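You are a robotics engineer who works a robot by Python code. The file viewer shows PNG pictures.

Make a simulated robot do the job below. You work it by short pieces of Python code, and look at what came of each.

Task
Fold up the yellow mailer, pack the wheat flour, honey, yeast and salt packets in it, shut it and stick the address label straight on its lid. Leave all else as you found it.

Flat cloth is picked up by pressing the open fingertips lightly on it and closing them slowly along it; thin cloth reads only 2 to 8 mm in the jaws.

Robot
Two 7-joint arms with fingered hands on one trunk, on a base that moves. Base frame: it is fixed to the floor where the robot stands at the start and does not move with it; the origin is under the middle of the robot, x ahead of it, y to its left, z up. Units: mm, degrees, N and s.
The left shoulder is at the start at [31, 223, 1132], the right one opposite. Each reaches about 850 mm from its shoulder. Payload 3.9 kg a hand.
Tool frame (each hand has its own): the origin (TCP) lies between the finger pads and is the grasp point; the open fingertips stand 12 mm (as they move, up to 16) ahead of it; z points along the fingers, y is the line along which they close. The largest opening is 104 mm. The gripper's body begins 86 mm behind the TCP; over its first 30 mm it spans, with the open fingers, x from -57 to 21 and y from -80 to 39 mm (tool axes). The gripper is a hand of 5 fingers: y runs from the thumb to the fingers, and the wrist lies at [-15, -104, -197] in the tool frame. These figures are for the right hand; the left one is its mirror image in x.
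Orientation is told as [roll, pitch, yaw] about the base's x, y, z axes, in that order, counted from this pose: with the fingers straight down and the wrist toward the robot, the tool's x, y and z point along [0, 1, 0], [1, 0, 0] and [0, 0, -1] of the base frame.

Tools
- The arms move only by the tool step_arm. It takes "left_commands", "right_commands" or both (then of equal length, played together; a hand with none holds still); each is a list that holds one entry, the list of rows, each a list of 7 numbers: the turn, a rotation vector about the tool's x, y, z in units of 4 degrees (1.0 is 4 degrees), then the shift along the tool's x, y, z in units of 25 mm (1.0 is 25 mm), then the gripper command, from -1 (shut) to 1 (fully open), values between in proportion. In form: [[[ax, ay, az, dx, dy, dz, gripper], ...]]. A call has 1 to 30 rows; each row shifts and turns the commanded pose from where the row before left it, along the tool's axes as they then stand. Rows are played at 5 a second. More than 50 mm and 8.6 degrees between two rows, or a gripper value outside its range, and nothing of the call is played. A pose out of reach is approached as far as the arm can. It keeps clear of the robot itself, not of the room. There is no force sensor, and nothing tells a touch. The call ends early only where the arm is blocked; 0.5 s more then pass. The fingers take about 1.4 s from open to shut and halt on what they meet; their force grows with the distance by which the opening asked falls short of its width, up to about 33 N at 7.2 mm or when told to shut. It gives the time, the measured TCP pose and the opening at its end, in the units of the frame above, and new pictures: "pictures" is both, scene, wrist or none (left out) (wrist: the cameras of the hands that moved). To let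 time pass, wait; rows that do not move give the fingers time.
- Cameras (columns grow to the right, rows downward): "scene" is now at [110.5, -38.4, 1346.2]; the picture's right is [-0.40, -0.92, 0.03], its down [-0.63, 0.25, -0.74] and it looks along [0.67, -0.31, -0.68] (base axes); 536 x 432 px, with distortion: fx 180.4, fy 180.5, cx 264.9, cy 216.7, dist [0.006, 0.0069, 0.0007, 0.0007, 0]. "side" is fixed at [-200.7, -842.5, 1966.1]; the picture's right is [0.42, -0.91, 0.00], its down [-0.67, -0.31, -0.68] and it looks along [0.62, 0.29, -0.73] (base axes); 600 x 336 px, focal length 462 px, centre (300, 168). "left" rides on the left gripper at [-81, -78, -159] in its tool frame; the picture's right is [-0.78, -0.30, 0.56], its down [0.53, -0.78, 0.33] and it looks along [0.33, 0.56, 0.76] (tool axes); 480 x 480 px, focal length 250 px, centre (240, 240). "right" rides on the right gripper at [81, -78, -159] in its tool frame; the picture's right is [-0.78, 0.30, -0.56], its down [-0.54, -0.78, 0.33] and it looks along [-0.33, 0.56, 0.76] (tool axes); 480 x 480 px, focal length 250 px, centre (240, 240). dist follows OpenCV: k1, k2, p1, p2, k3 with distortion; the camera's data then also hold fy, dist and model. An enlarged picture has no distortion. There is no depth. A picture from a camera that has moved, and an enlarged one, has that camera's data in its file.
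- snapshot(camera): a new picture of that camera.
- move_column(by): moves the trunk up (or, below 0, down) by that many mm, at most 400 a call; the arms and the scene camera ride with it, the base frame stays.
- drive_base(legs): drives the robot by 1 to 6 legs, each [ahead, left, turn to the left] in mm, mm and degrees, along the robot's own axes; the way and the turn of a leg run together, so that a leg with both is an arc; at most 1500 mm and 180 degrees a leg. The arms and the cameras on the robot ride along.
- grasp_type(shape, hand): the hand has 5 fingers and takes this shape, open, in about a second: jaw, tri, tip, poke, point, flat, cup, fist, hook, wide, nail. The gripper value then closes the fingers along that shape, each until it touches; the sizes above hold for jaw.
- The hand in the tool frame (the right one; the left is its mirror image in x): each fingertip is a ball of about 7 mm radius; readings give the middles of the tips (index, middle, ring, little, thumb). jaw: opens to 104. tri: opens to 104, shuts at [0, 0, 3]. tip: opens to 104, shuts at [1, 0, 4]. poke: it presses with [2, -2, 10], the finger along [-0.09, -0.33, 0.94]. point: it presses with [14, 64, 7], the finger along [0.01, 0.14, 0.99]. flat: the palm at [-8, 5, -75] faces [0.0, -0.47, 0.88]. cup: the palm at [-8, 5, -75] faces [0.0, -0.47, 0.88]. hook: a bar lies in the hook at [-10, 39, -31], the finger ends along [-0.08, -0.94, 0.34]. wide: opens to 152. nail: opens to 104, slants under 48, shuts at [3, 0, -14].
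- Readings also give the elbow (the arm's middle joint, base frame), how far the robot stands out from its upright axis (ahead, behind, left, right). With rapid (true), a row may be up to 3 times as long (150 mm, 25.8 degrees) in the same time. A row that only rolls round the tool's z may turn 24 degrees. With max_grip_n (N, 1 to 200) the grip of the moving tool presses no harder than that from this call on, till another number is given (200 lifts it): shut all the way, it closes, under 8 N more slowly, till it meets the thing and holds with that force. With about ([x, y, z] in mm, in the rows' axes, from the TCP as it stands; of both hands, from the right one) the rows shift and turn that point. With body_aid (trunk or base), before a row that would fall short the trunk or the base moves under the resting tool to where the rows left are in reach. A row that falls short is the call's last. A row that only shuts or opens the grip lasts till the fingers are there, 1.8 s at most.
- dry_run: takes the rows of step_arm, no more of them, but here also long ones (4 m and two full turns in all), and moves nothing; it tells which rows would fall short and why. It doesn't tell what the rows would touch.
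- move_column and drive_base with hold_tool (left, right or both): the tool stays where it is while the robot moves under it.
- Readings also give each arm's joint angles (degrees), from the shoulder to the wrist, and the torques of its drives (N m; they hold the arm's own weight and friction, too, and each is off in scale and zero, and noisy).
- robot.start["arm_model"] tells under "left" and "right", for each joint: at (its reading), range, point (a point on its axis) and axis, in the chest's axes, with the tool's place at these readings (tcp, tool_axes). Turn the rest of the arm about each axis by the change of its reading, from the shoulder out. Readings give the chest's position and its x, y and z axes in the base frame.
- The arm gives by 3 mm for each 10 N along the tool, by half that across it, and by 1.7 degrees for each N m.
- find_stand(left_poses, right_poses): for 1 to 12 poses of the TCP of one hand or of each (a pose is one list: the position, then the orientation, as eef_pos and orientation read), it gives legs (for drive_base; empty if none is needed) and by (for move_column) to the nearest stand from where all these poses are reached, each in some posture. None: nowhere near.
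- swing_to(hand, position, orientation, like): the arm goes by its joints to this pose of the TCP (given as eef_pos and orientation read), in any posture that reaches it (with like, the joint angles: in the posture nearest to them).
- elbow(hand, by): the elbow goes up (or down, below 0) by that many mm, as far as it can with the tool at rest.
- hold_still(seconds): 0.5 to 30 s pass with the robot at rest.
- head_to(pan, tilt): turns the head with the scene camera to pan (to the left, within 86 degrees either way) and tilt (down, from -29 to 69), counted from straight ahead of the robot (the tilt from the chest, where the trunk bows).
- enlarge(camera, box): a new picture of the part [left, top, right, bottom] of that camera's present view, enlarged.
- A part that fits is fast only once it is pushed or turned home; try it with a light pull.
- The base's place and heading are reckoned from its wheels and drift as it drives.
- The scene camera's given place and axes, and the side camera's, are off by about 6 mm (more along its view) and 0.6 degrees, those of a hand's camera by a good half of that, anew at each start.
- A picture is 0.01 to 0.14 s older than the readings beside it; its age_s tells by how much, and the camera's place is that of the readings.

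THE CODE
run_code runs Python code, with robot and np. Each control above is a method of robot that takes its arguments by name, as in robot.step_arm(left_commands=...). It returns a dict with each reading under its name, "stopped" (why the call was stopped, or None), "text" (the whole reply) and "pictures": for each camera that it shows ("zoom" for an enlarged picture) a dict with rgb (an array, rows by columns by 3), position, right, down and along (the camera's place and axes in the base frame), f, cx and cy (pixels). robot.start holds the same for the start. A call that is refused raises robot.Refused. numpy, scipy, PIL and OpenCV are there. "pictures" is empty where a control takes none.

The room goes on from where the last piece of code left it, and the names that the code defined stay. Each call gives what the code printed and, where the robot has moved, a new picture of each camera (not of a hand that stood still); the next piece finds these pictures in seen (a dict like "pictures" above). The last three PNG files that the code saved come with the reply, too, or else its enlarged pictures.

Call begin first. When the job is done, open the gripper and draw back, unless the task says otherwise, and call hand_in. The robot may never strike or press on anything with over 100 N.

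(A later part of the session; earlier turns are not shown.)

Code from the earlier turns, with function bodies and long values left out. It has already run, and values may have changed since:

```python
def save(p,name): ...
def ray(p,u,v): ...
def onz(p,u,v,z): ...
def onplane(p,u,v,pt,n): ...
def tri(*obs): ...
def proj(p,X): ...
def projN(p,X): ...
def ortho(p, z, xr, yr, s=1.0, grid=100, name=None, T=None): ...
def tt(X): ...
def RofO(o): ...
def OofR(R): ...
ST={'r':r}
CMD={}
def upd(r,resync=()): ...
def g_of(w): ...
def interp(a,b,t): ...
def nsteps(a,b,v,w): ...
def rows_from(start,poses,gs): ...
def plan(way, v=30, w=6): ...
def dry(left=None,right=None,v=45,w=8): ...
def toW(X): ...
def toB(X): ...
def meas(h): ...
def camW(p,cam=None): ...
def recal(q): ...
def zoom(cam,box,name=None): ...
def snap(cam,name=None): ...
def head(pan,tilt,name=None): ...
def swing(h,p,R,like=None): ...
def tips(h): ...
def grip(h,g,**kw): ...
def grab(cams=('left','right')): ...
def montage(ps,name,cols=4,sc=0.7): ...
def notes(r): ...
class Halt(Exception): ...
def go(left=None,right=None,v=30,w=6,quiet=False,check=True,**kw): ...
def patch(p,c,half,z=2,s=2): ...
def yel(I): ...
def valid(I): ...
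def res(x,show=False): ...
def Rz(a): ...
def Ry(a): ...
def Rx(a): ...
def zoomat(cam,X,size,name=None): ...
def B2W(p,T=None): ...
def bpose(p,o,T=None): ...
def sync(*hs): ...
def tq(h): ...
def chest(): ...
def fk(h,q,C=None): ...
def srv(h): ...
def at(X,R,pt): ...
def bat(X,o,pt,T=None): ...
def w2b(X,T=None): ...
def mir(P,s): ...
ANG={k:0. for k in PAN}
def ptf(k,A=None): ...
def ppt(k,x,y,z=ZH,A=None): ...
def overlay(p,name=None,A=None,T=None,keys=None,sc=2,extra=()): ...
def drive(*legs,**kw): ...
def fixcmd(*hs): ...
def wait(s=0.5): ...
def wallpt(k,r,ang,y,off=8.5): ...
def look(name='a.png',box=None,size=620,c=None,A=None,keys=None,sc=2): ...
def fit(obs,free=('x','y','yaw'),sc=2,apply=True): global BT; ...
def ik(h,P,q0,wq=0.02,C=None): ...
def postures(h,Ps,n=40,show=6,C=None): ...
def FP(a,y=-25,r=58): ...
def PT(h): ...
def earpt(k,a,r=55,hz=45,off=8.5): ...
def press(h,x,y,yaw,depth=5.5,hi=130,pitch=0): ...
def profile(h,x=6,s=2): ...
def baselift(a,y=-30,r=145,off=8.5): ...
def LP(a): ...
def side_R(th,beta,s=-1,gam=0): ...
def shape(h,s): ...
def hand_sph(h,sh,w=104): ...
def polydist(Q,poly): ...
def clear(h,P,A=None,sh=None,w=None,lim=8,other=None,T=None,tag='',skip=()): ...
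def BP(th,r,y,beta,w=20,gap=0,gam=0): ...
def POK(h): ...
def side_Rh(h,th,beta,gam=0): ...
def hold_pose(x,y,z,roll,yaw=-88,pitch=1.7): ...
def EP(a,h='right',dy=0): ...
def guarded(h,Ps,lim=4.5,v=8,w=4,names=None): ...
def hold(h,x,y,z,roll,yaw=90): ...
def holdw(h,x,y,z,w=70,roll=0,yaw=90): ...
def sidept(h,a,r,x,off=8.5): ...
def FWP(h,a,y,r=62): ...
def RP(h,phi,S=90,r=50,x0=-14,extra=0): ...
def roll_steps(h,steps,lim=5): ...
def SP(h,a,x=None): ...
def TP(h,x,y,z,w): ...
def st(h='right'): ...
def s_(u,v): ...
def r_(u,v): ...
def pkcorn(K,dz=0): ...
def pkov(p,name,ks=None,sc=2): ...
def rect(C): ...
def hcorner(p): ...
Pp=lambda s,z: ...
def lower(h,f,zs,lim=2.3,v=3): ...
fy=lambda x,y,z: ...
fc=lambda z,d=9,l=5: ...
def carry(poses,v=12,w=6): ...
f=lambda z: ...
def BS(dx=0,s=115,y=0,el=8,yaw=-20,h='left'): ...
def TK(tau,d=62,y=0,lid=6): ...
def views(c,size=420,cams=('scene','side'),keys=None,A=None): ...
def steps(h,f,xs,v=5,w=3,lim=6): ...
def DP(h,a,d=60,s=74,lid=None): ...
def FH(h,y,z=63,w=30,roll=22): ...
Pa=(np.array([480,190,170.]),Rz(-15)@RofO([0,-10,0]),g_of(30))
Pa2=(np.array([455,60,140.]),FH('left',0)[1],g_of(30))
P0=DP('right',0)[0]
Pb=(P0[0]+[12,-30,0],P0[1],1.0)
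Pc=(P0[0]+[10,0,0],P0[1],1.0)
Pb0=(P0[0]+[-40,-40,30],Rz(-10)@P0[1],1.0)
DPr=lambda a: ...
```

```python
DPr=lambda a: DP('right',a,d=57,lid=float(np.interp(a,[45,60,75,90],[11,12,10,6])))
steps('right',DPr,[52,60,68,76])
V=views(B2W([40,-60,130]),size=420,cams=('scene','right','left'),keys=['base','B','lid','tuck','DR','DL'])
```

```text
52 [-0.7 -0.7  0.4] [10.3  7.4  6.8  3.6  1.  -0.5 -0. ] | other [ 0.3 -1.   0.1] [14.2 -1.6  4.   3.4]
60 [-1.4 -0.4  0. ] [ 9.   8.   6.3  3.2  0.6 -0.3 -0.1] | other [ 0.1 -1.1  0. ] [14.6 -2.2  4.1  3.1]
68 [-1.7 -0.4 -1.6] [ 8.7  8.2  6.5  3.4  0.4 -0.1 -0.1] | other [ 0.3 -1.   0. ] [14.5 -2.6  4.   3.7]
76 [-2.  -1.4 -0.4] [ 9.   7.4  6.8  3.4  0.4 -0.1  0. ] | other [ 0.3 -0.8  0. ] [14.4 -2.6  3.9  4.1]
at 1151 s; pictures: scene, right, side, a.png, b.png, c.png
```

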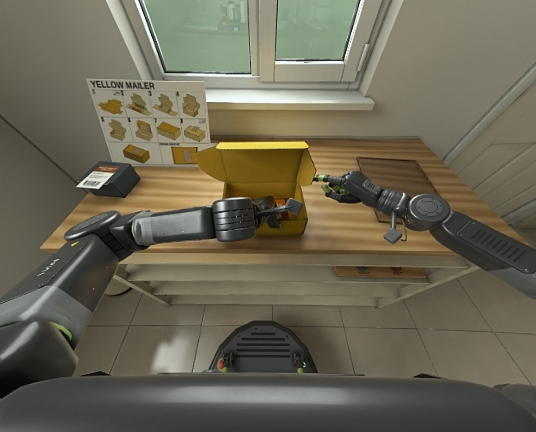

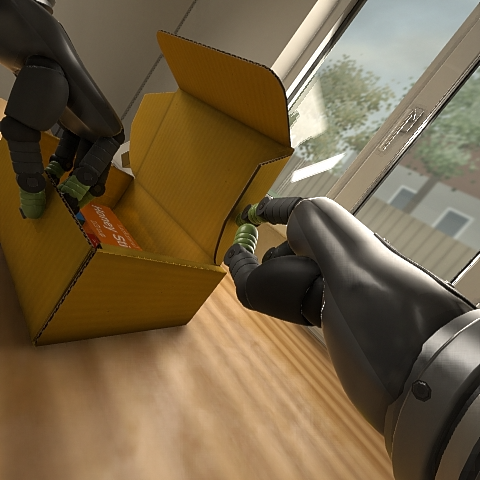

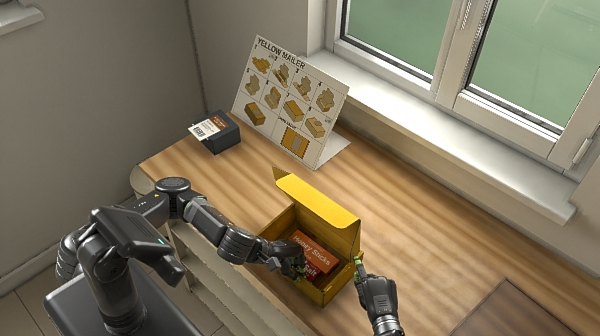

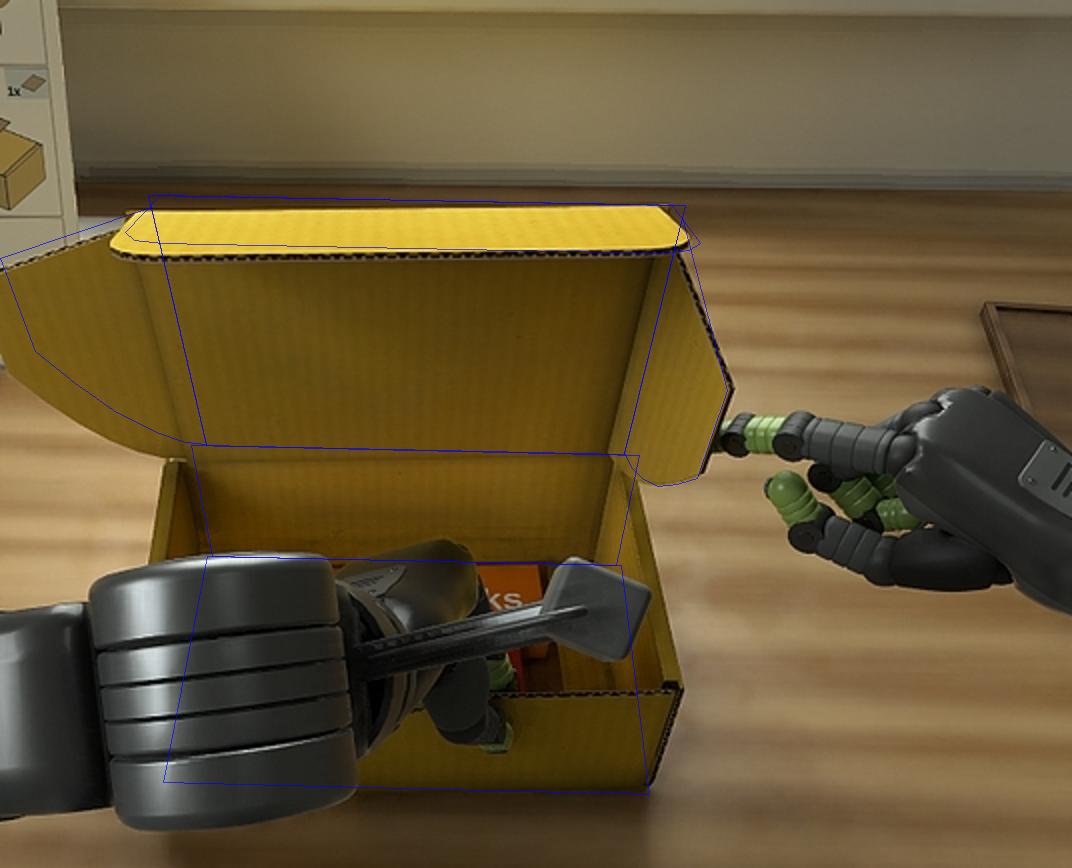

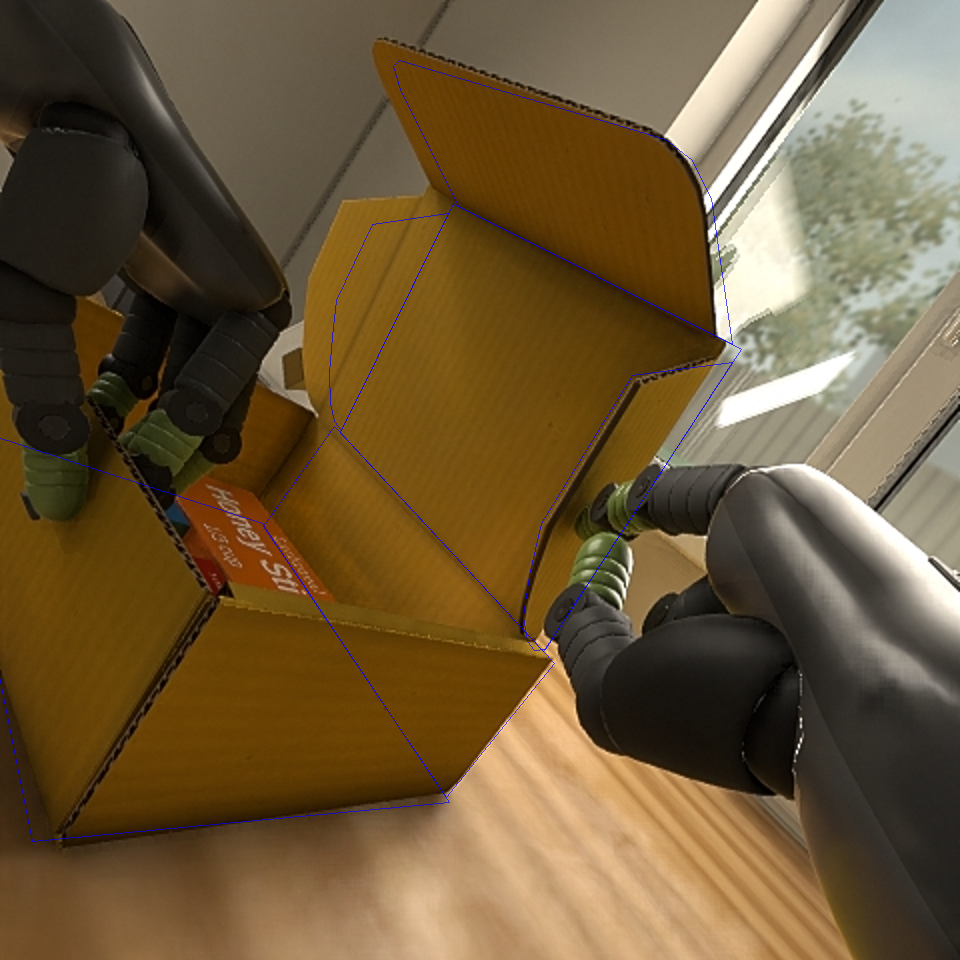

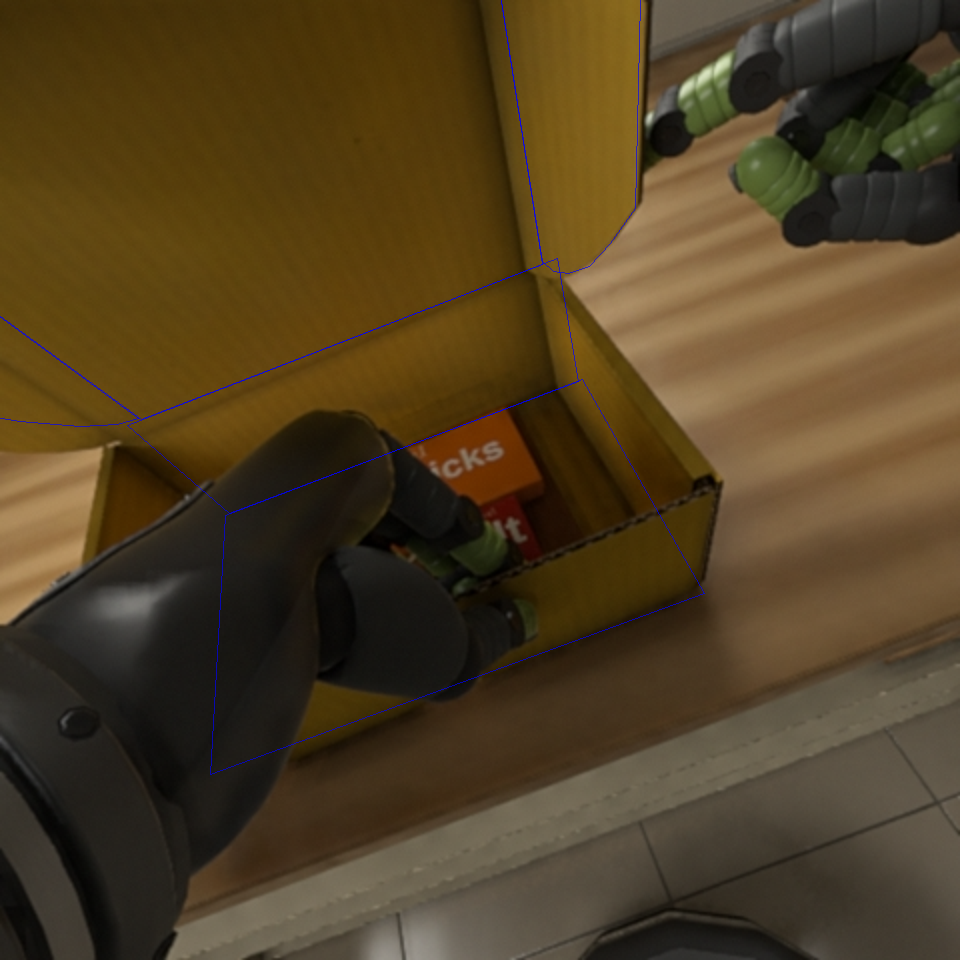

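```python
DPr=lambda a: DP('right',a,d=58,lid=float(np.interp(a,[75,90,110],[10,7,5])))
steps('right',DPr,[84,92,100])
V=views(B2W([40,-40,130]),size=420,cams=('scene','right','left'),keys=['base','B','lid','tuck','DR','DL'])
```

```text
84 [-1.1 -0.7  0.2] [8.5 6.  6.4 2.3 0.1 0.3 0.1] | other [ 0.4 -1.1  0.1] [14.4 -2.6  3.9  3.9]
92 [-1.5  0.5  1.8] [ 8.8  2.7  6.6  2.4 -0.2  0.4  0. ] | other [ 0.7 -1.1 -0.6] [14.2 -2.9  3.8  4.2]
100 [-1.6 -0.8 -0. ] [ 8.8  0.9  6.2  2.1 -0.5  0.   0. ] | other [ 0.7 -1.4 -0.5] [14.1 -2.4  3.5  4.2]
at 1155 s; pictures: scene, right, side, a.png, b.png, c.png
```

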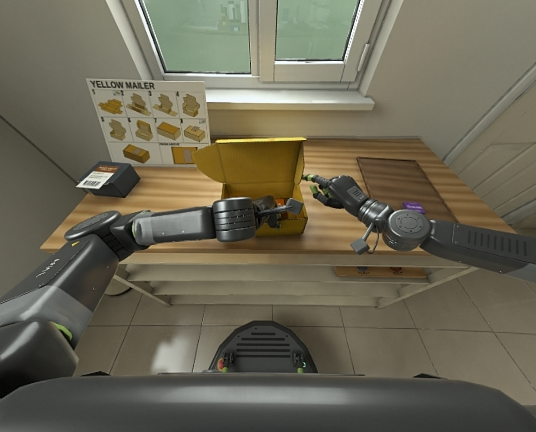

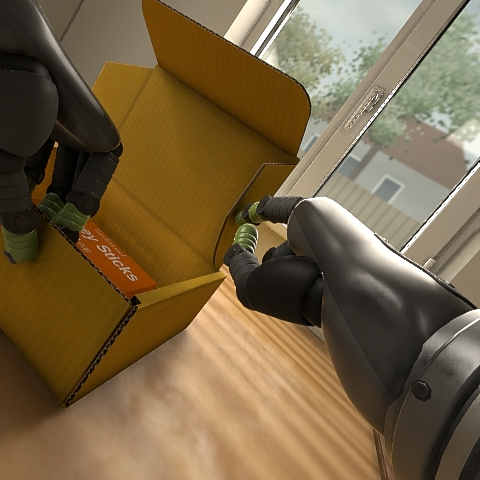

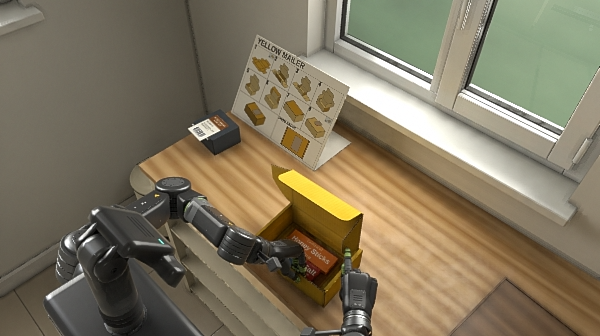

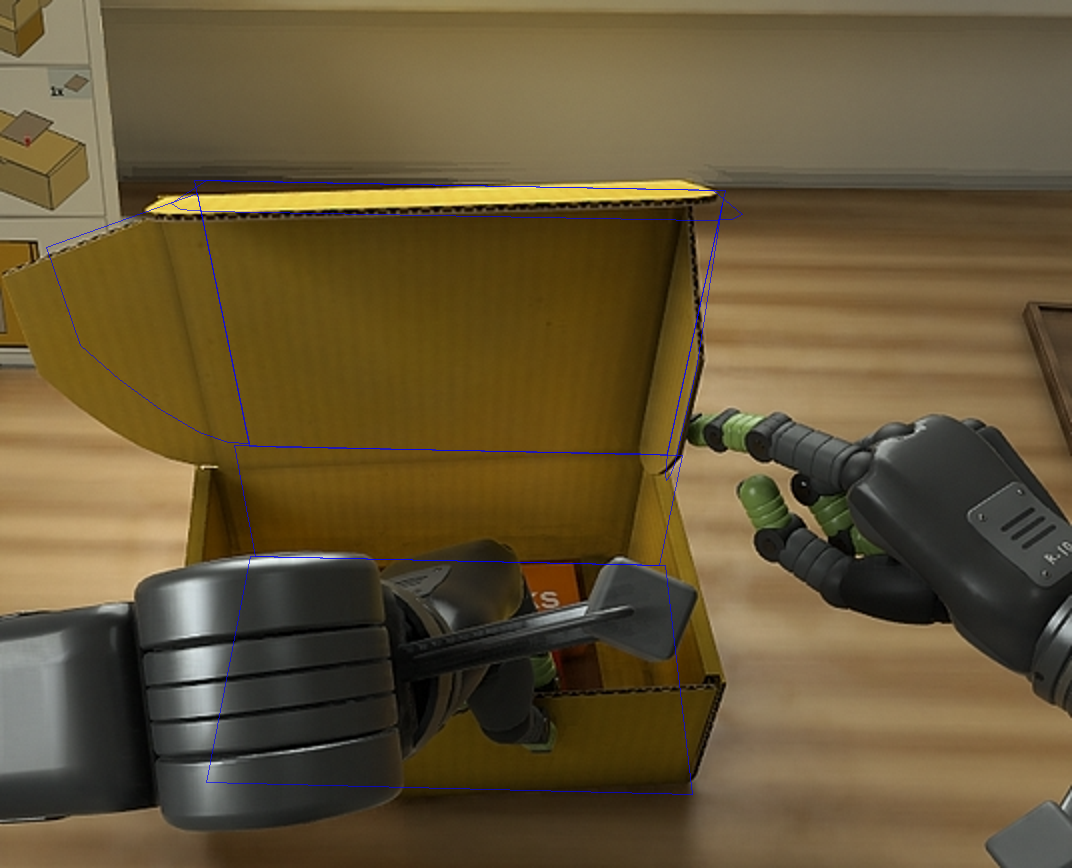

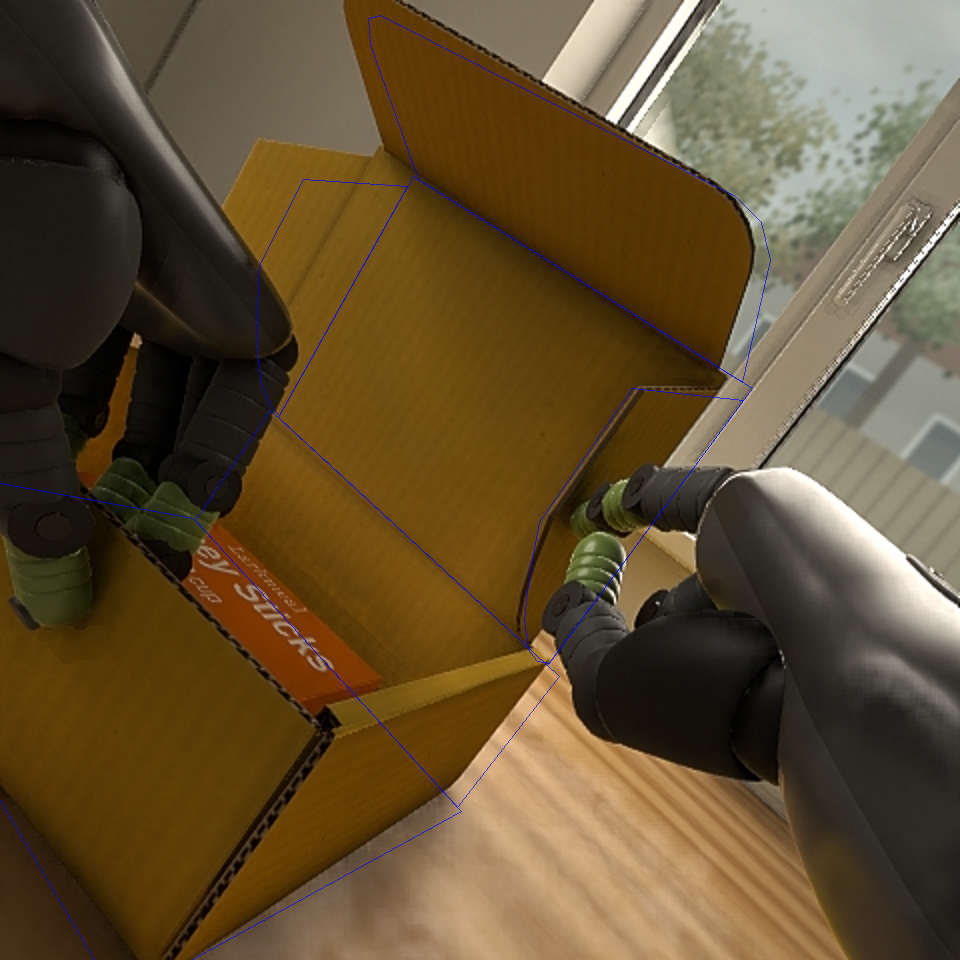

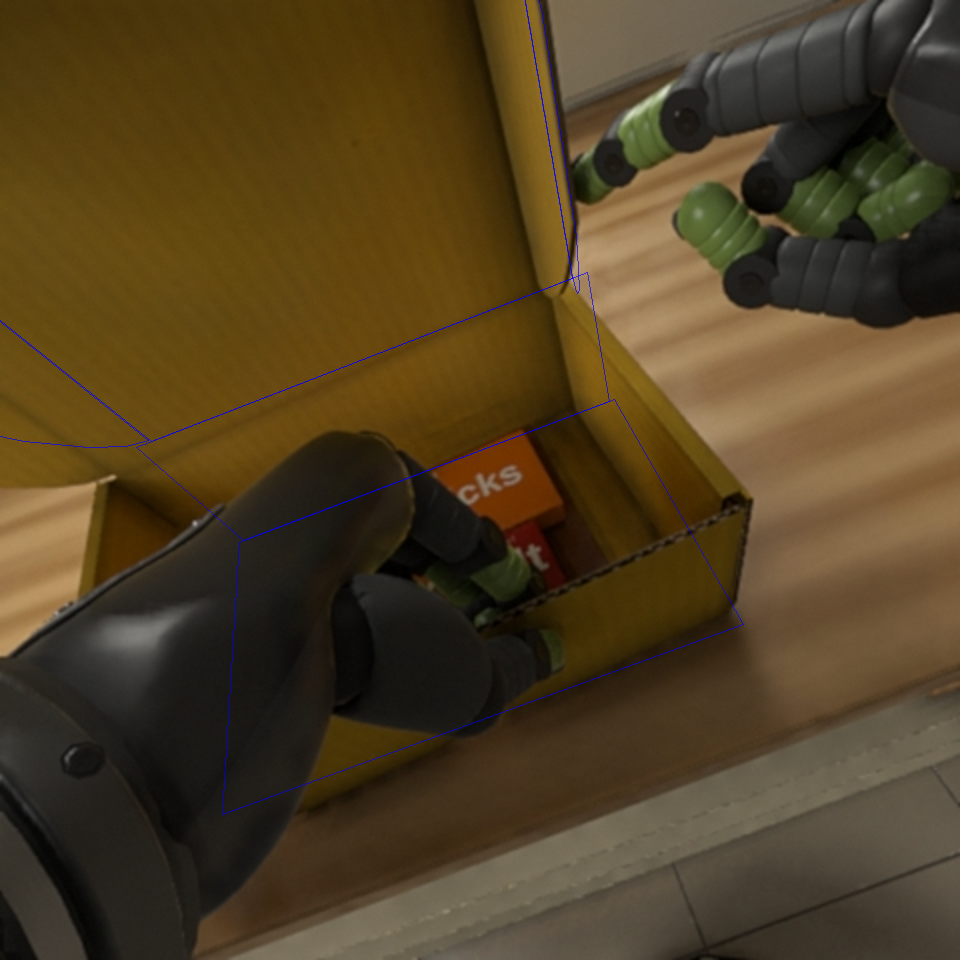

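```python
go(right=[DP('right',a,d=58,lid=4)[0] for a in (88,75,60,45)],v=8,quiet=True)
P=CMD['right']; go(right=(P[0]+[-20,-60,10],P[1]),v=15)
grip('left',g_of(30)); wait(0.3)
go(left=FH('left',-40,125),v=12)
go(left=[Pa2,(np.array([470,250,170.]),Rz(-25)@RofO([0,-20,0]))],v=22)
ANG.update(DR=48,lid=0)
V=views(B2W([40,0,130]),size=460,cams=('scene','right','left'),keys=['base','B','lid','tuck','DR','DL'])
```

```text
right at [ 524.2 -266.1  123.5] [  0.1 -44.9  68.4] err [-1.8  0.3  0.6] ang 0.2 w 0.0
left w 29.5 [[-6.8, 21.5, 4.4], [10.8, 21.7, 4.3], [27.3, 23.2, 0.7], [42.2, 25.0, -11.6], [0.1, -23.5, 2.3]] 
Traceback (most recent call last):
  File "code163", line 3, in <module>
    grip('left',g_of(30)); wait(0.3)
                           ~~~~^^^^^
  File "code30", line 7, in wait
    def wait(s=0.5): upd(robot.hold_still(seconds=s))
                         ~~~~~~~~~~~~~~~~^^^^^^^^^^^
Refused: 0.3 is not a number from 0.5 to 30
at 1161 s; pictures: scene, right, left, side
```

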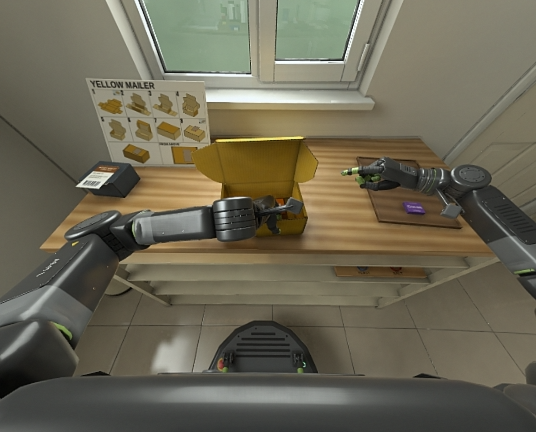

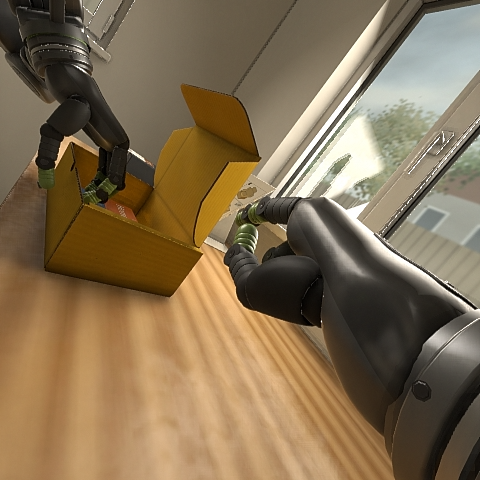

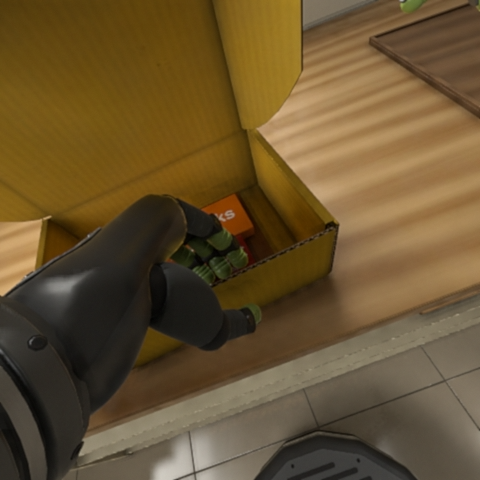

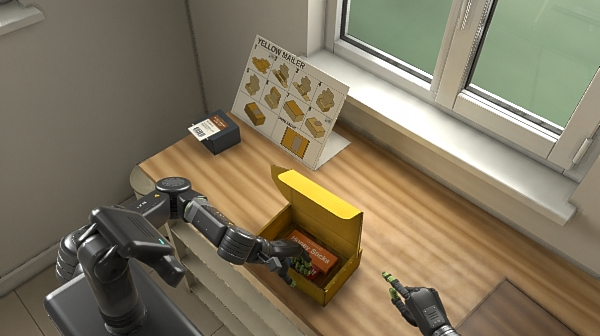

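```python
go(left=FH('left',-40,125),v=12)
go(left=[Pa2,(np.array([460,260,170.]),Rz(-25)@RofO([0,-20,0]))],v=22)
ANG.update(DR=48,lid=0)
V=views(B2W([40,0,130]),size=460,cams=('scene','right','left'),keys=['base','B','lid','tuck','DR','DL'])
```

```text
left at [426.3 -38.9 125.8] [-22.   -2.5  -0.1] err [-1.7 -1.4  0.8] ang 0.3 w 29.5
left at [460.7 260.4 168. ] [ -0.1 -19.8 -24.8] err [ 0.7  0.4 -2. ] ang 0.3 w 29.5
at 1166 s; pictures: scene, left, side, a.png, b.png, c.png
```

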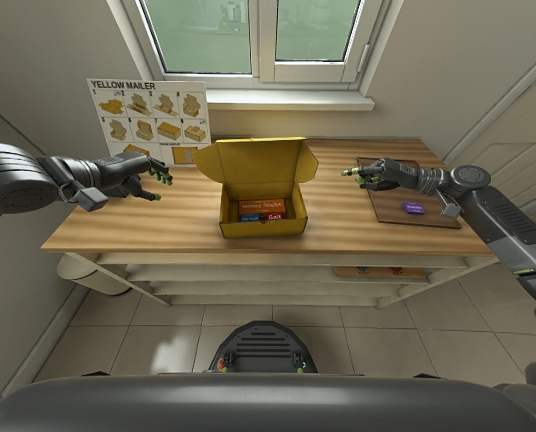

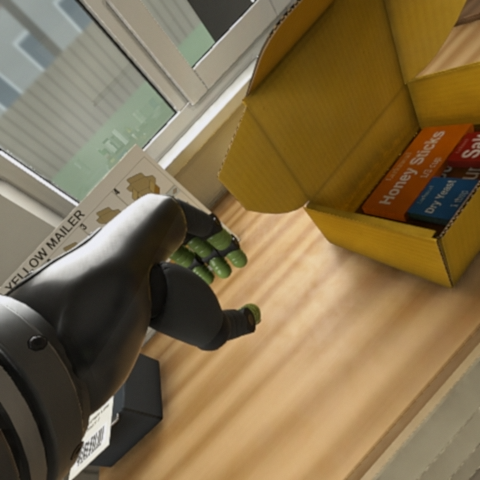

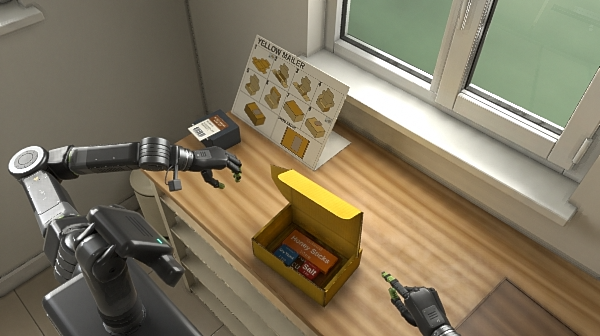

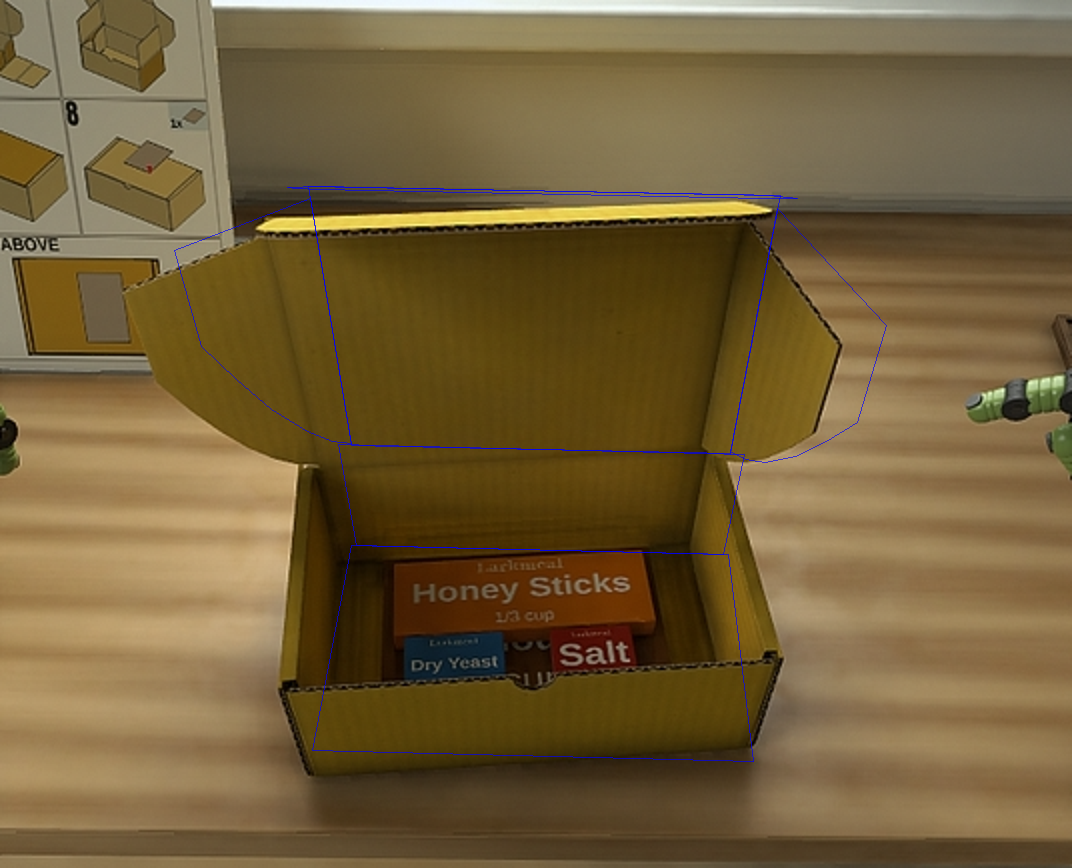

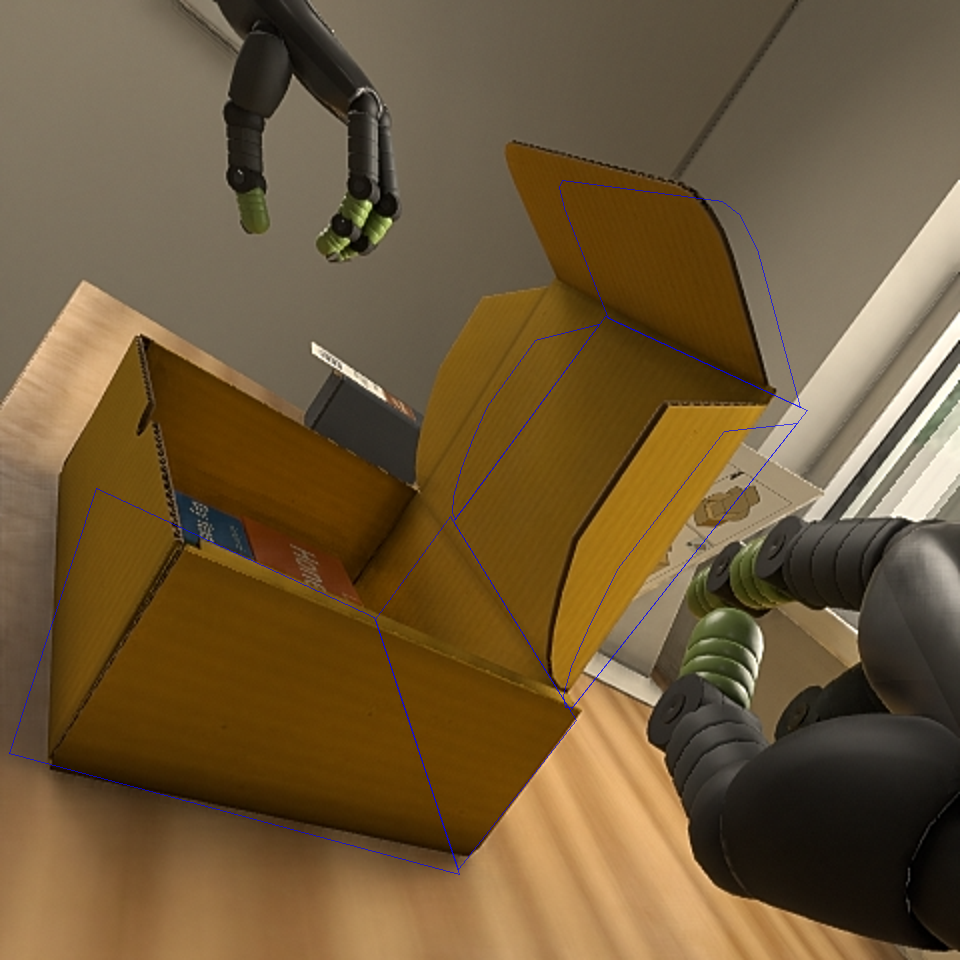

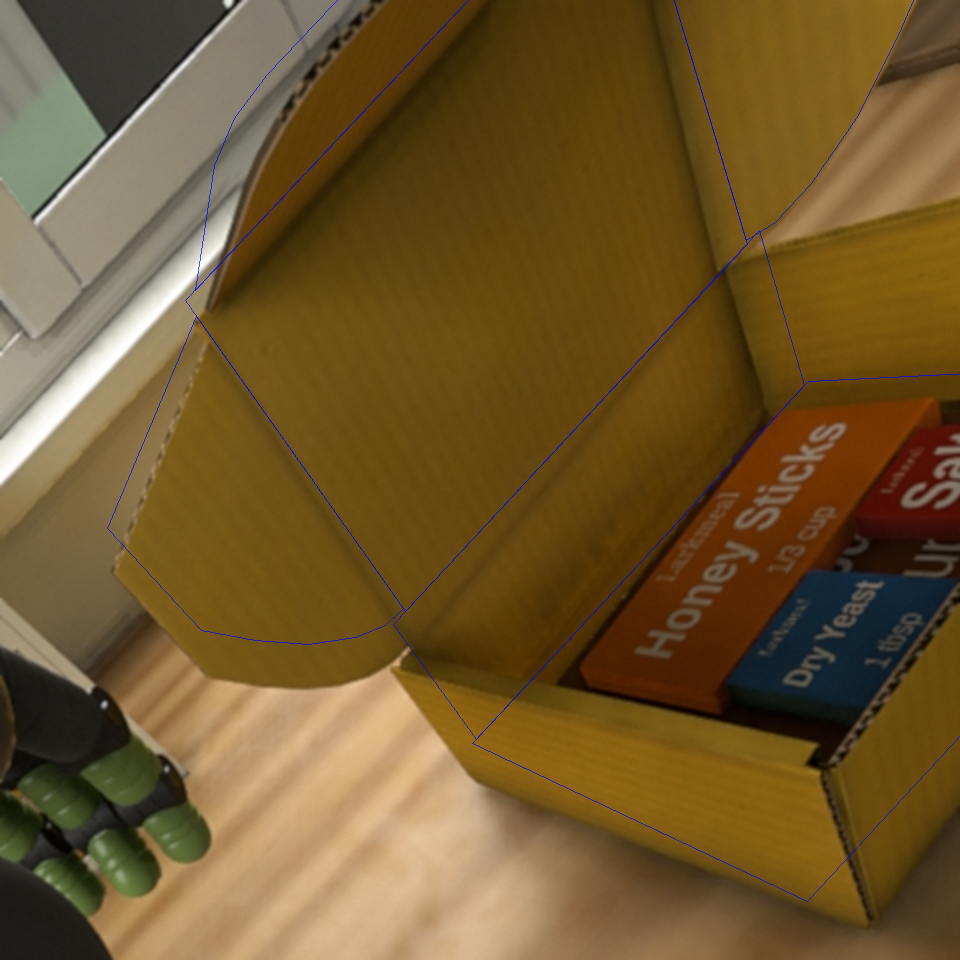

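```python
ps,pr,pl=V['scene'],V['right'],V['left']
fit([(ps,'base',(-79,125,0),(306,775)),(ps,'base',(-79,-125,0),(755,746)),(ps,'DL',(282,185),(123,290)),(ps,'DR',(282,-185),(841,344)),(ps,'DR',(227,-185),(818,430)),(ps,'tuck',(393,90),(283,234)),(ps,'tuck',(393,-90),(748,217)),
 (pr,'base',(-79,-125,0),(50,768)),(pr,'base',(79,-125,0),(470,855)),(pr,'DR',(282,-185),(666,404)),(pr,'lid',(316,-112),(776,390)),(pr,'DL',(282,185),(483,296)),(pr,'lid',(316,112),(555,280)),(pr,'tuck',(389,101),(508,145)),
 (pl,'base',(-79,125,0),(872,927)),(pl,'base',(79,125,0),(470,778)),(pl,'DL',(282,185),(113,570)),(pl,'lid',(316,112),(204,312))],free=('x','y','yaw','B','lid','tuck','DR','DL'))
print(tri((ps,*r_(783,657)),(pr,*r_(178,543)))[0],w2b(tri((ps,*r_(783,657)),(pr,*r_(178,543)))[0]),w2b(tri((ps,*r_(279,686)),(pl,*r_(820,771)))[0]),w2b(tri((ps,*r_(299,465)),(pl,*r_(393,668)))[0]))
overlay(pr,'b.png'); overlay(ps,'a.png')
DPl=lambda a: DP('left',a,d=float(np.interp(a,[45,76],[55,58])),lid=float(np.interp(a,[0,30,45,60,75,90,110],[ANG0['lid'],10,12,12,10,7,5])))
ANG0=dict(ANG)
P0=DPl(0)[0]; Pb=(P0[0]+[10,30,0],P0[1],1.0); Pc=(P0[0]+[10,0,0],P0[1],1.0); Pb0=(P0[0]+[-40,40,30],Rz(10)@P0[1],1.0)
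for P in (Pb0,Pb,Pc): clear('left',P,sh='point',lim=25)
dry(left=[Pb0,Pb,Pc]+[DPl(a)[0] for a in (0,25,50,75,100)])
Q=postures('left',[Pb0,Pb,Pc]+[DPl(a)[0] for a in (0,25,50,75,100)],show=3); print(ST['r']['left_joint angles'])
Ra=(np.array([480,-240,170.]),Rz(20)@RofO([0,-15,0]),g_of(30)); Ra2=(np.array([445,-60,140.]),FH('right',0)[1],g_of(30))
for P in (Ra,Ra2,FH('right',40)): clear('right',P,sh='jaw',lim=25)
dry(right=[Ra,Ra2,FH('right',40,120),FH('right',40)])
print(fk('left',Q[0][1],chest())[3].round())
```

```text
{'x': 505.9, 'y': 8.0, 'yaw': 4.9, 'B': 92.8, 'lid': -1.5, 'tuck': 63.1, 'DR': 59.3, 'DL': 0.3} res [1.7 0.3 2.3 0.9 2.8 3.1 1.5 1.6 2.  1.2 0.4 1.9 2.1 1.4 3.  3.4 0.9 4.1]
[ 435.2 -121.9   85. ] [ -81.5 -123.5   85. ] [-81.  124.4  86.6] [ 78.2 124.3  85.1]
 {'idxtip/DL': 22.8}
 {'idxtip/DL': 15.4}
 {'idx/DL': 9.3, 'idxtip/DL': 9.7, 'thtip/DL': 16.0, 'th/DL': 23.6}
every row is in reach
left fingertips at the last pose, as now bent (base frame): [[465.0, -456.0, 968.0], [478.0, -446.0, 968.0], [490.0, -434.0, 971.0], [498.0, -420.0, 981.0], [450.0, -426.0, 936.0]]
mg 9 [ 73.  66. -73.  79. -15.  61.  90.] [ 27.  68. -41. 135.  -1. -25.  65.] elbow [195. 520. 234.]
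mg 9 [ 74.  67. -75.  79. -14.  61.  89.] [ 25.  67. -39. 135.   2. -25.  63.] elbow [195. 520. 237.]
mg 9 [ 64.  65. -59.  79. -22.  62.  94.] [ 42.  72. -59. 135. -13. -26.  82.] elbow [193. 516. 213.]
[62.9, 84.8, -49.3, 132.8, 68.5, -47.2, 31.3]
 {}
 {}
 {'thtip/F': 12.3, 'ringtip/F': 14.4, 'midtip/F': 14.6, 'idxtip/F': 14.7, 'lit/F': 15.1, 'littip/F': 15.8, 'th/F': 16.2, 'mid/F': 20.9, 'ring/F': 21.9}
every row is in reach
right fingertips at the last pose, as now bent (base frame): [[438.0, -532.0, 921.0], [357.0, -554.0, 961.0], [349.0, -569.0, 961.0], [346.0, -580.0, 959.0], [404.0, -529.0, 946.0]]
[[ 54. 158. 283.]
 [ 54. 228. 283.]
 [117. 300. 263.]
 [280. 456. 216.]
 [376. 474. 202.]
 [580. 472. 180.]
 [587. 417. 172.]]
at 1166 s; pictures: scene, side, b.png, a.png
```

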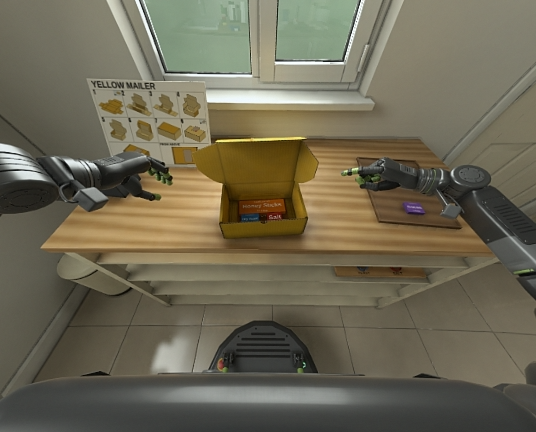

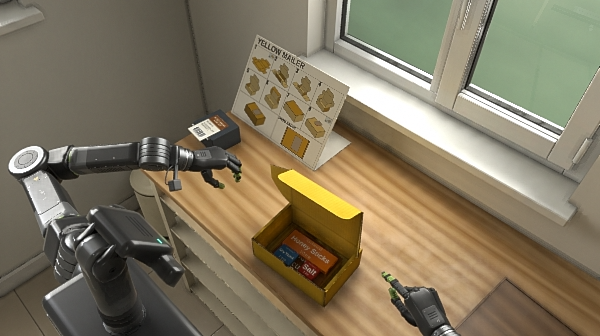

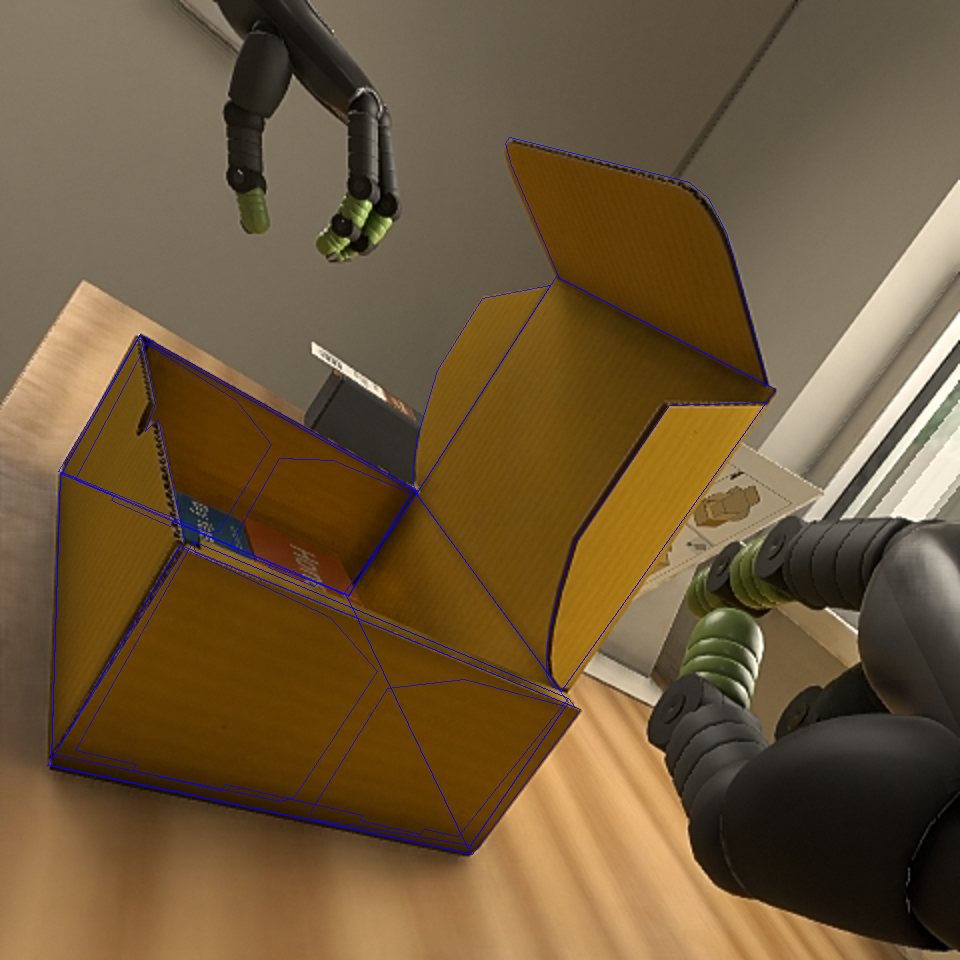

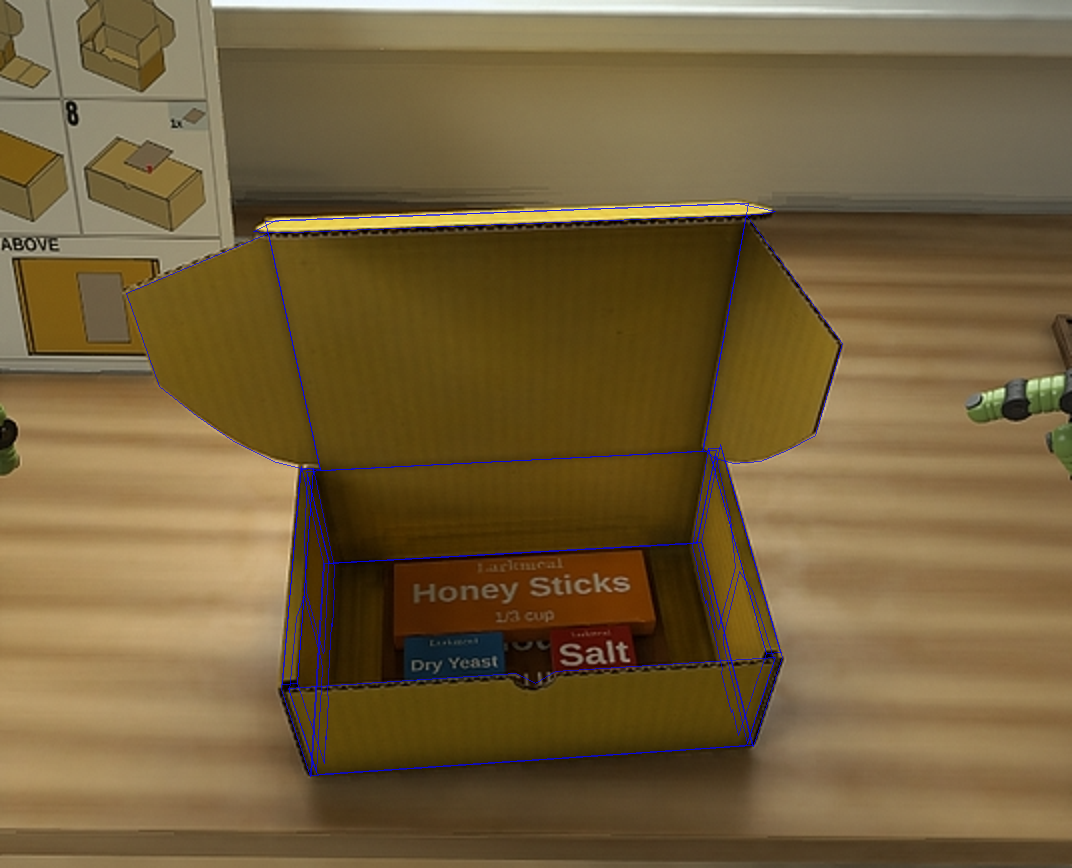

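```python
DPl=lambda a: DP('left',a,d=float(np.interp(a,[45,76],[55,58])),lid=float(np.interp(a,[0,30,45,60,75,90,110],[-1.5,5,6,7,5,2,0])))
go(right=Ra[:2],v=22,quiet=True); shape('right','jaw'); shape('left','point')
go(right=[Ra,Ra2,FH('right',40,120)],v=22); fixcmd('right'); go(right=FH('right',40),v=10)
grip('right',-1,max_grip_n=200); wait(0.5); print(ST['r']['right_width'],meas('right')[0]-CMD['right'][0])
go(left=[Pb0,Pb],v=20); fixcmd('left'); go(left=Pc,v=8); print(ST['r']['left_joint angles'],toW(ST['r']['left_elbow']))
V=views(B2W([40,60,130]),size=460,cams=('scene','left'),keys=['base','B','lid','tuck','DR','DL'])
```

```text
right jaw [[6.1, 58.9, 3.2], [-11.5, 59.2, 3.8], [-26.7, 60.1, 0.3], [-43.3, 55.5, -17.8], [0.6, -59.1, 3.0]]
left point [[-13.3, 59.7, 1.5], [8.7, -7.3, -58.2], [25.2, -10.1, -61.9], [36.1, -10.0, -65.7], [-18.0, 30.7, -27.7]]
right at [422.7  42.2 120.6] [22.1 -2.8  3.5] err [-0.   1.1  0.6] ang 0.3 w 29.9
right at [424.   40.6  63.7] [22.1 -2.8  3.5] err [ 1.2 -0.5  0.7] ang 0.3 w 29.9
right w 0.2 [[5.9, 4.1, 3.7], [-9.8, 3.8, 3.1], [-27.5, 3.4, 1.1], [-42.5, 3.8, -12.2], [0.7, -8.2, 1.6]] 
0.2 [0.7 0.3 0.2]
left at [592.5 259.4 111.2] [ -0.3 -45.4 -82.9] err [ 1.3  1.4 -3. ] ang 0.5 w 0.3
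left at [590.3 227.  114.8] [ -0.2 -45.4 -82.8] err [-0.9 -1.   0.6] ang 0.5 w 0.3
[62.6, 42.7, -44.0, 56.1, 139.6, -81.1, -83.4] [275.5 437.7 166.1]
at 1189 s; pictures: scene, right, left, side, a.png, b.png
```

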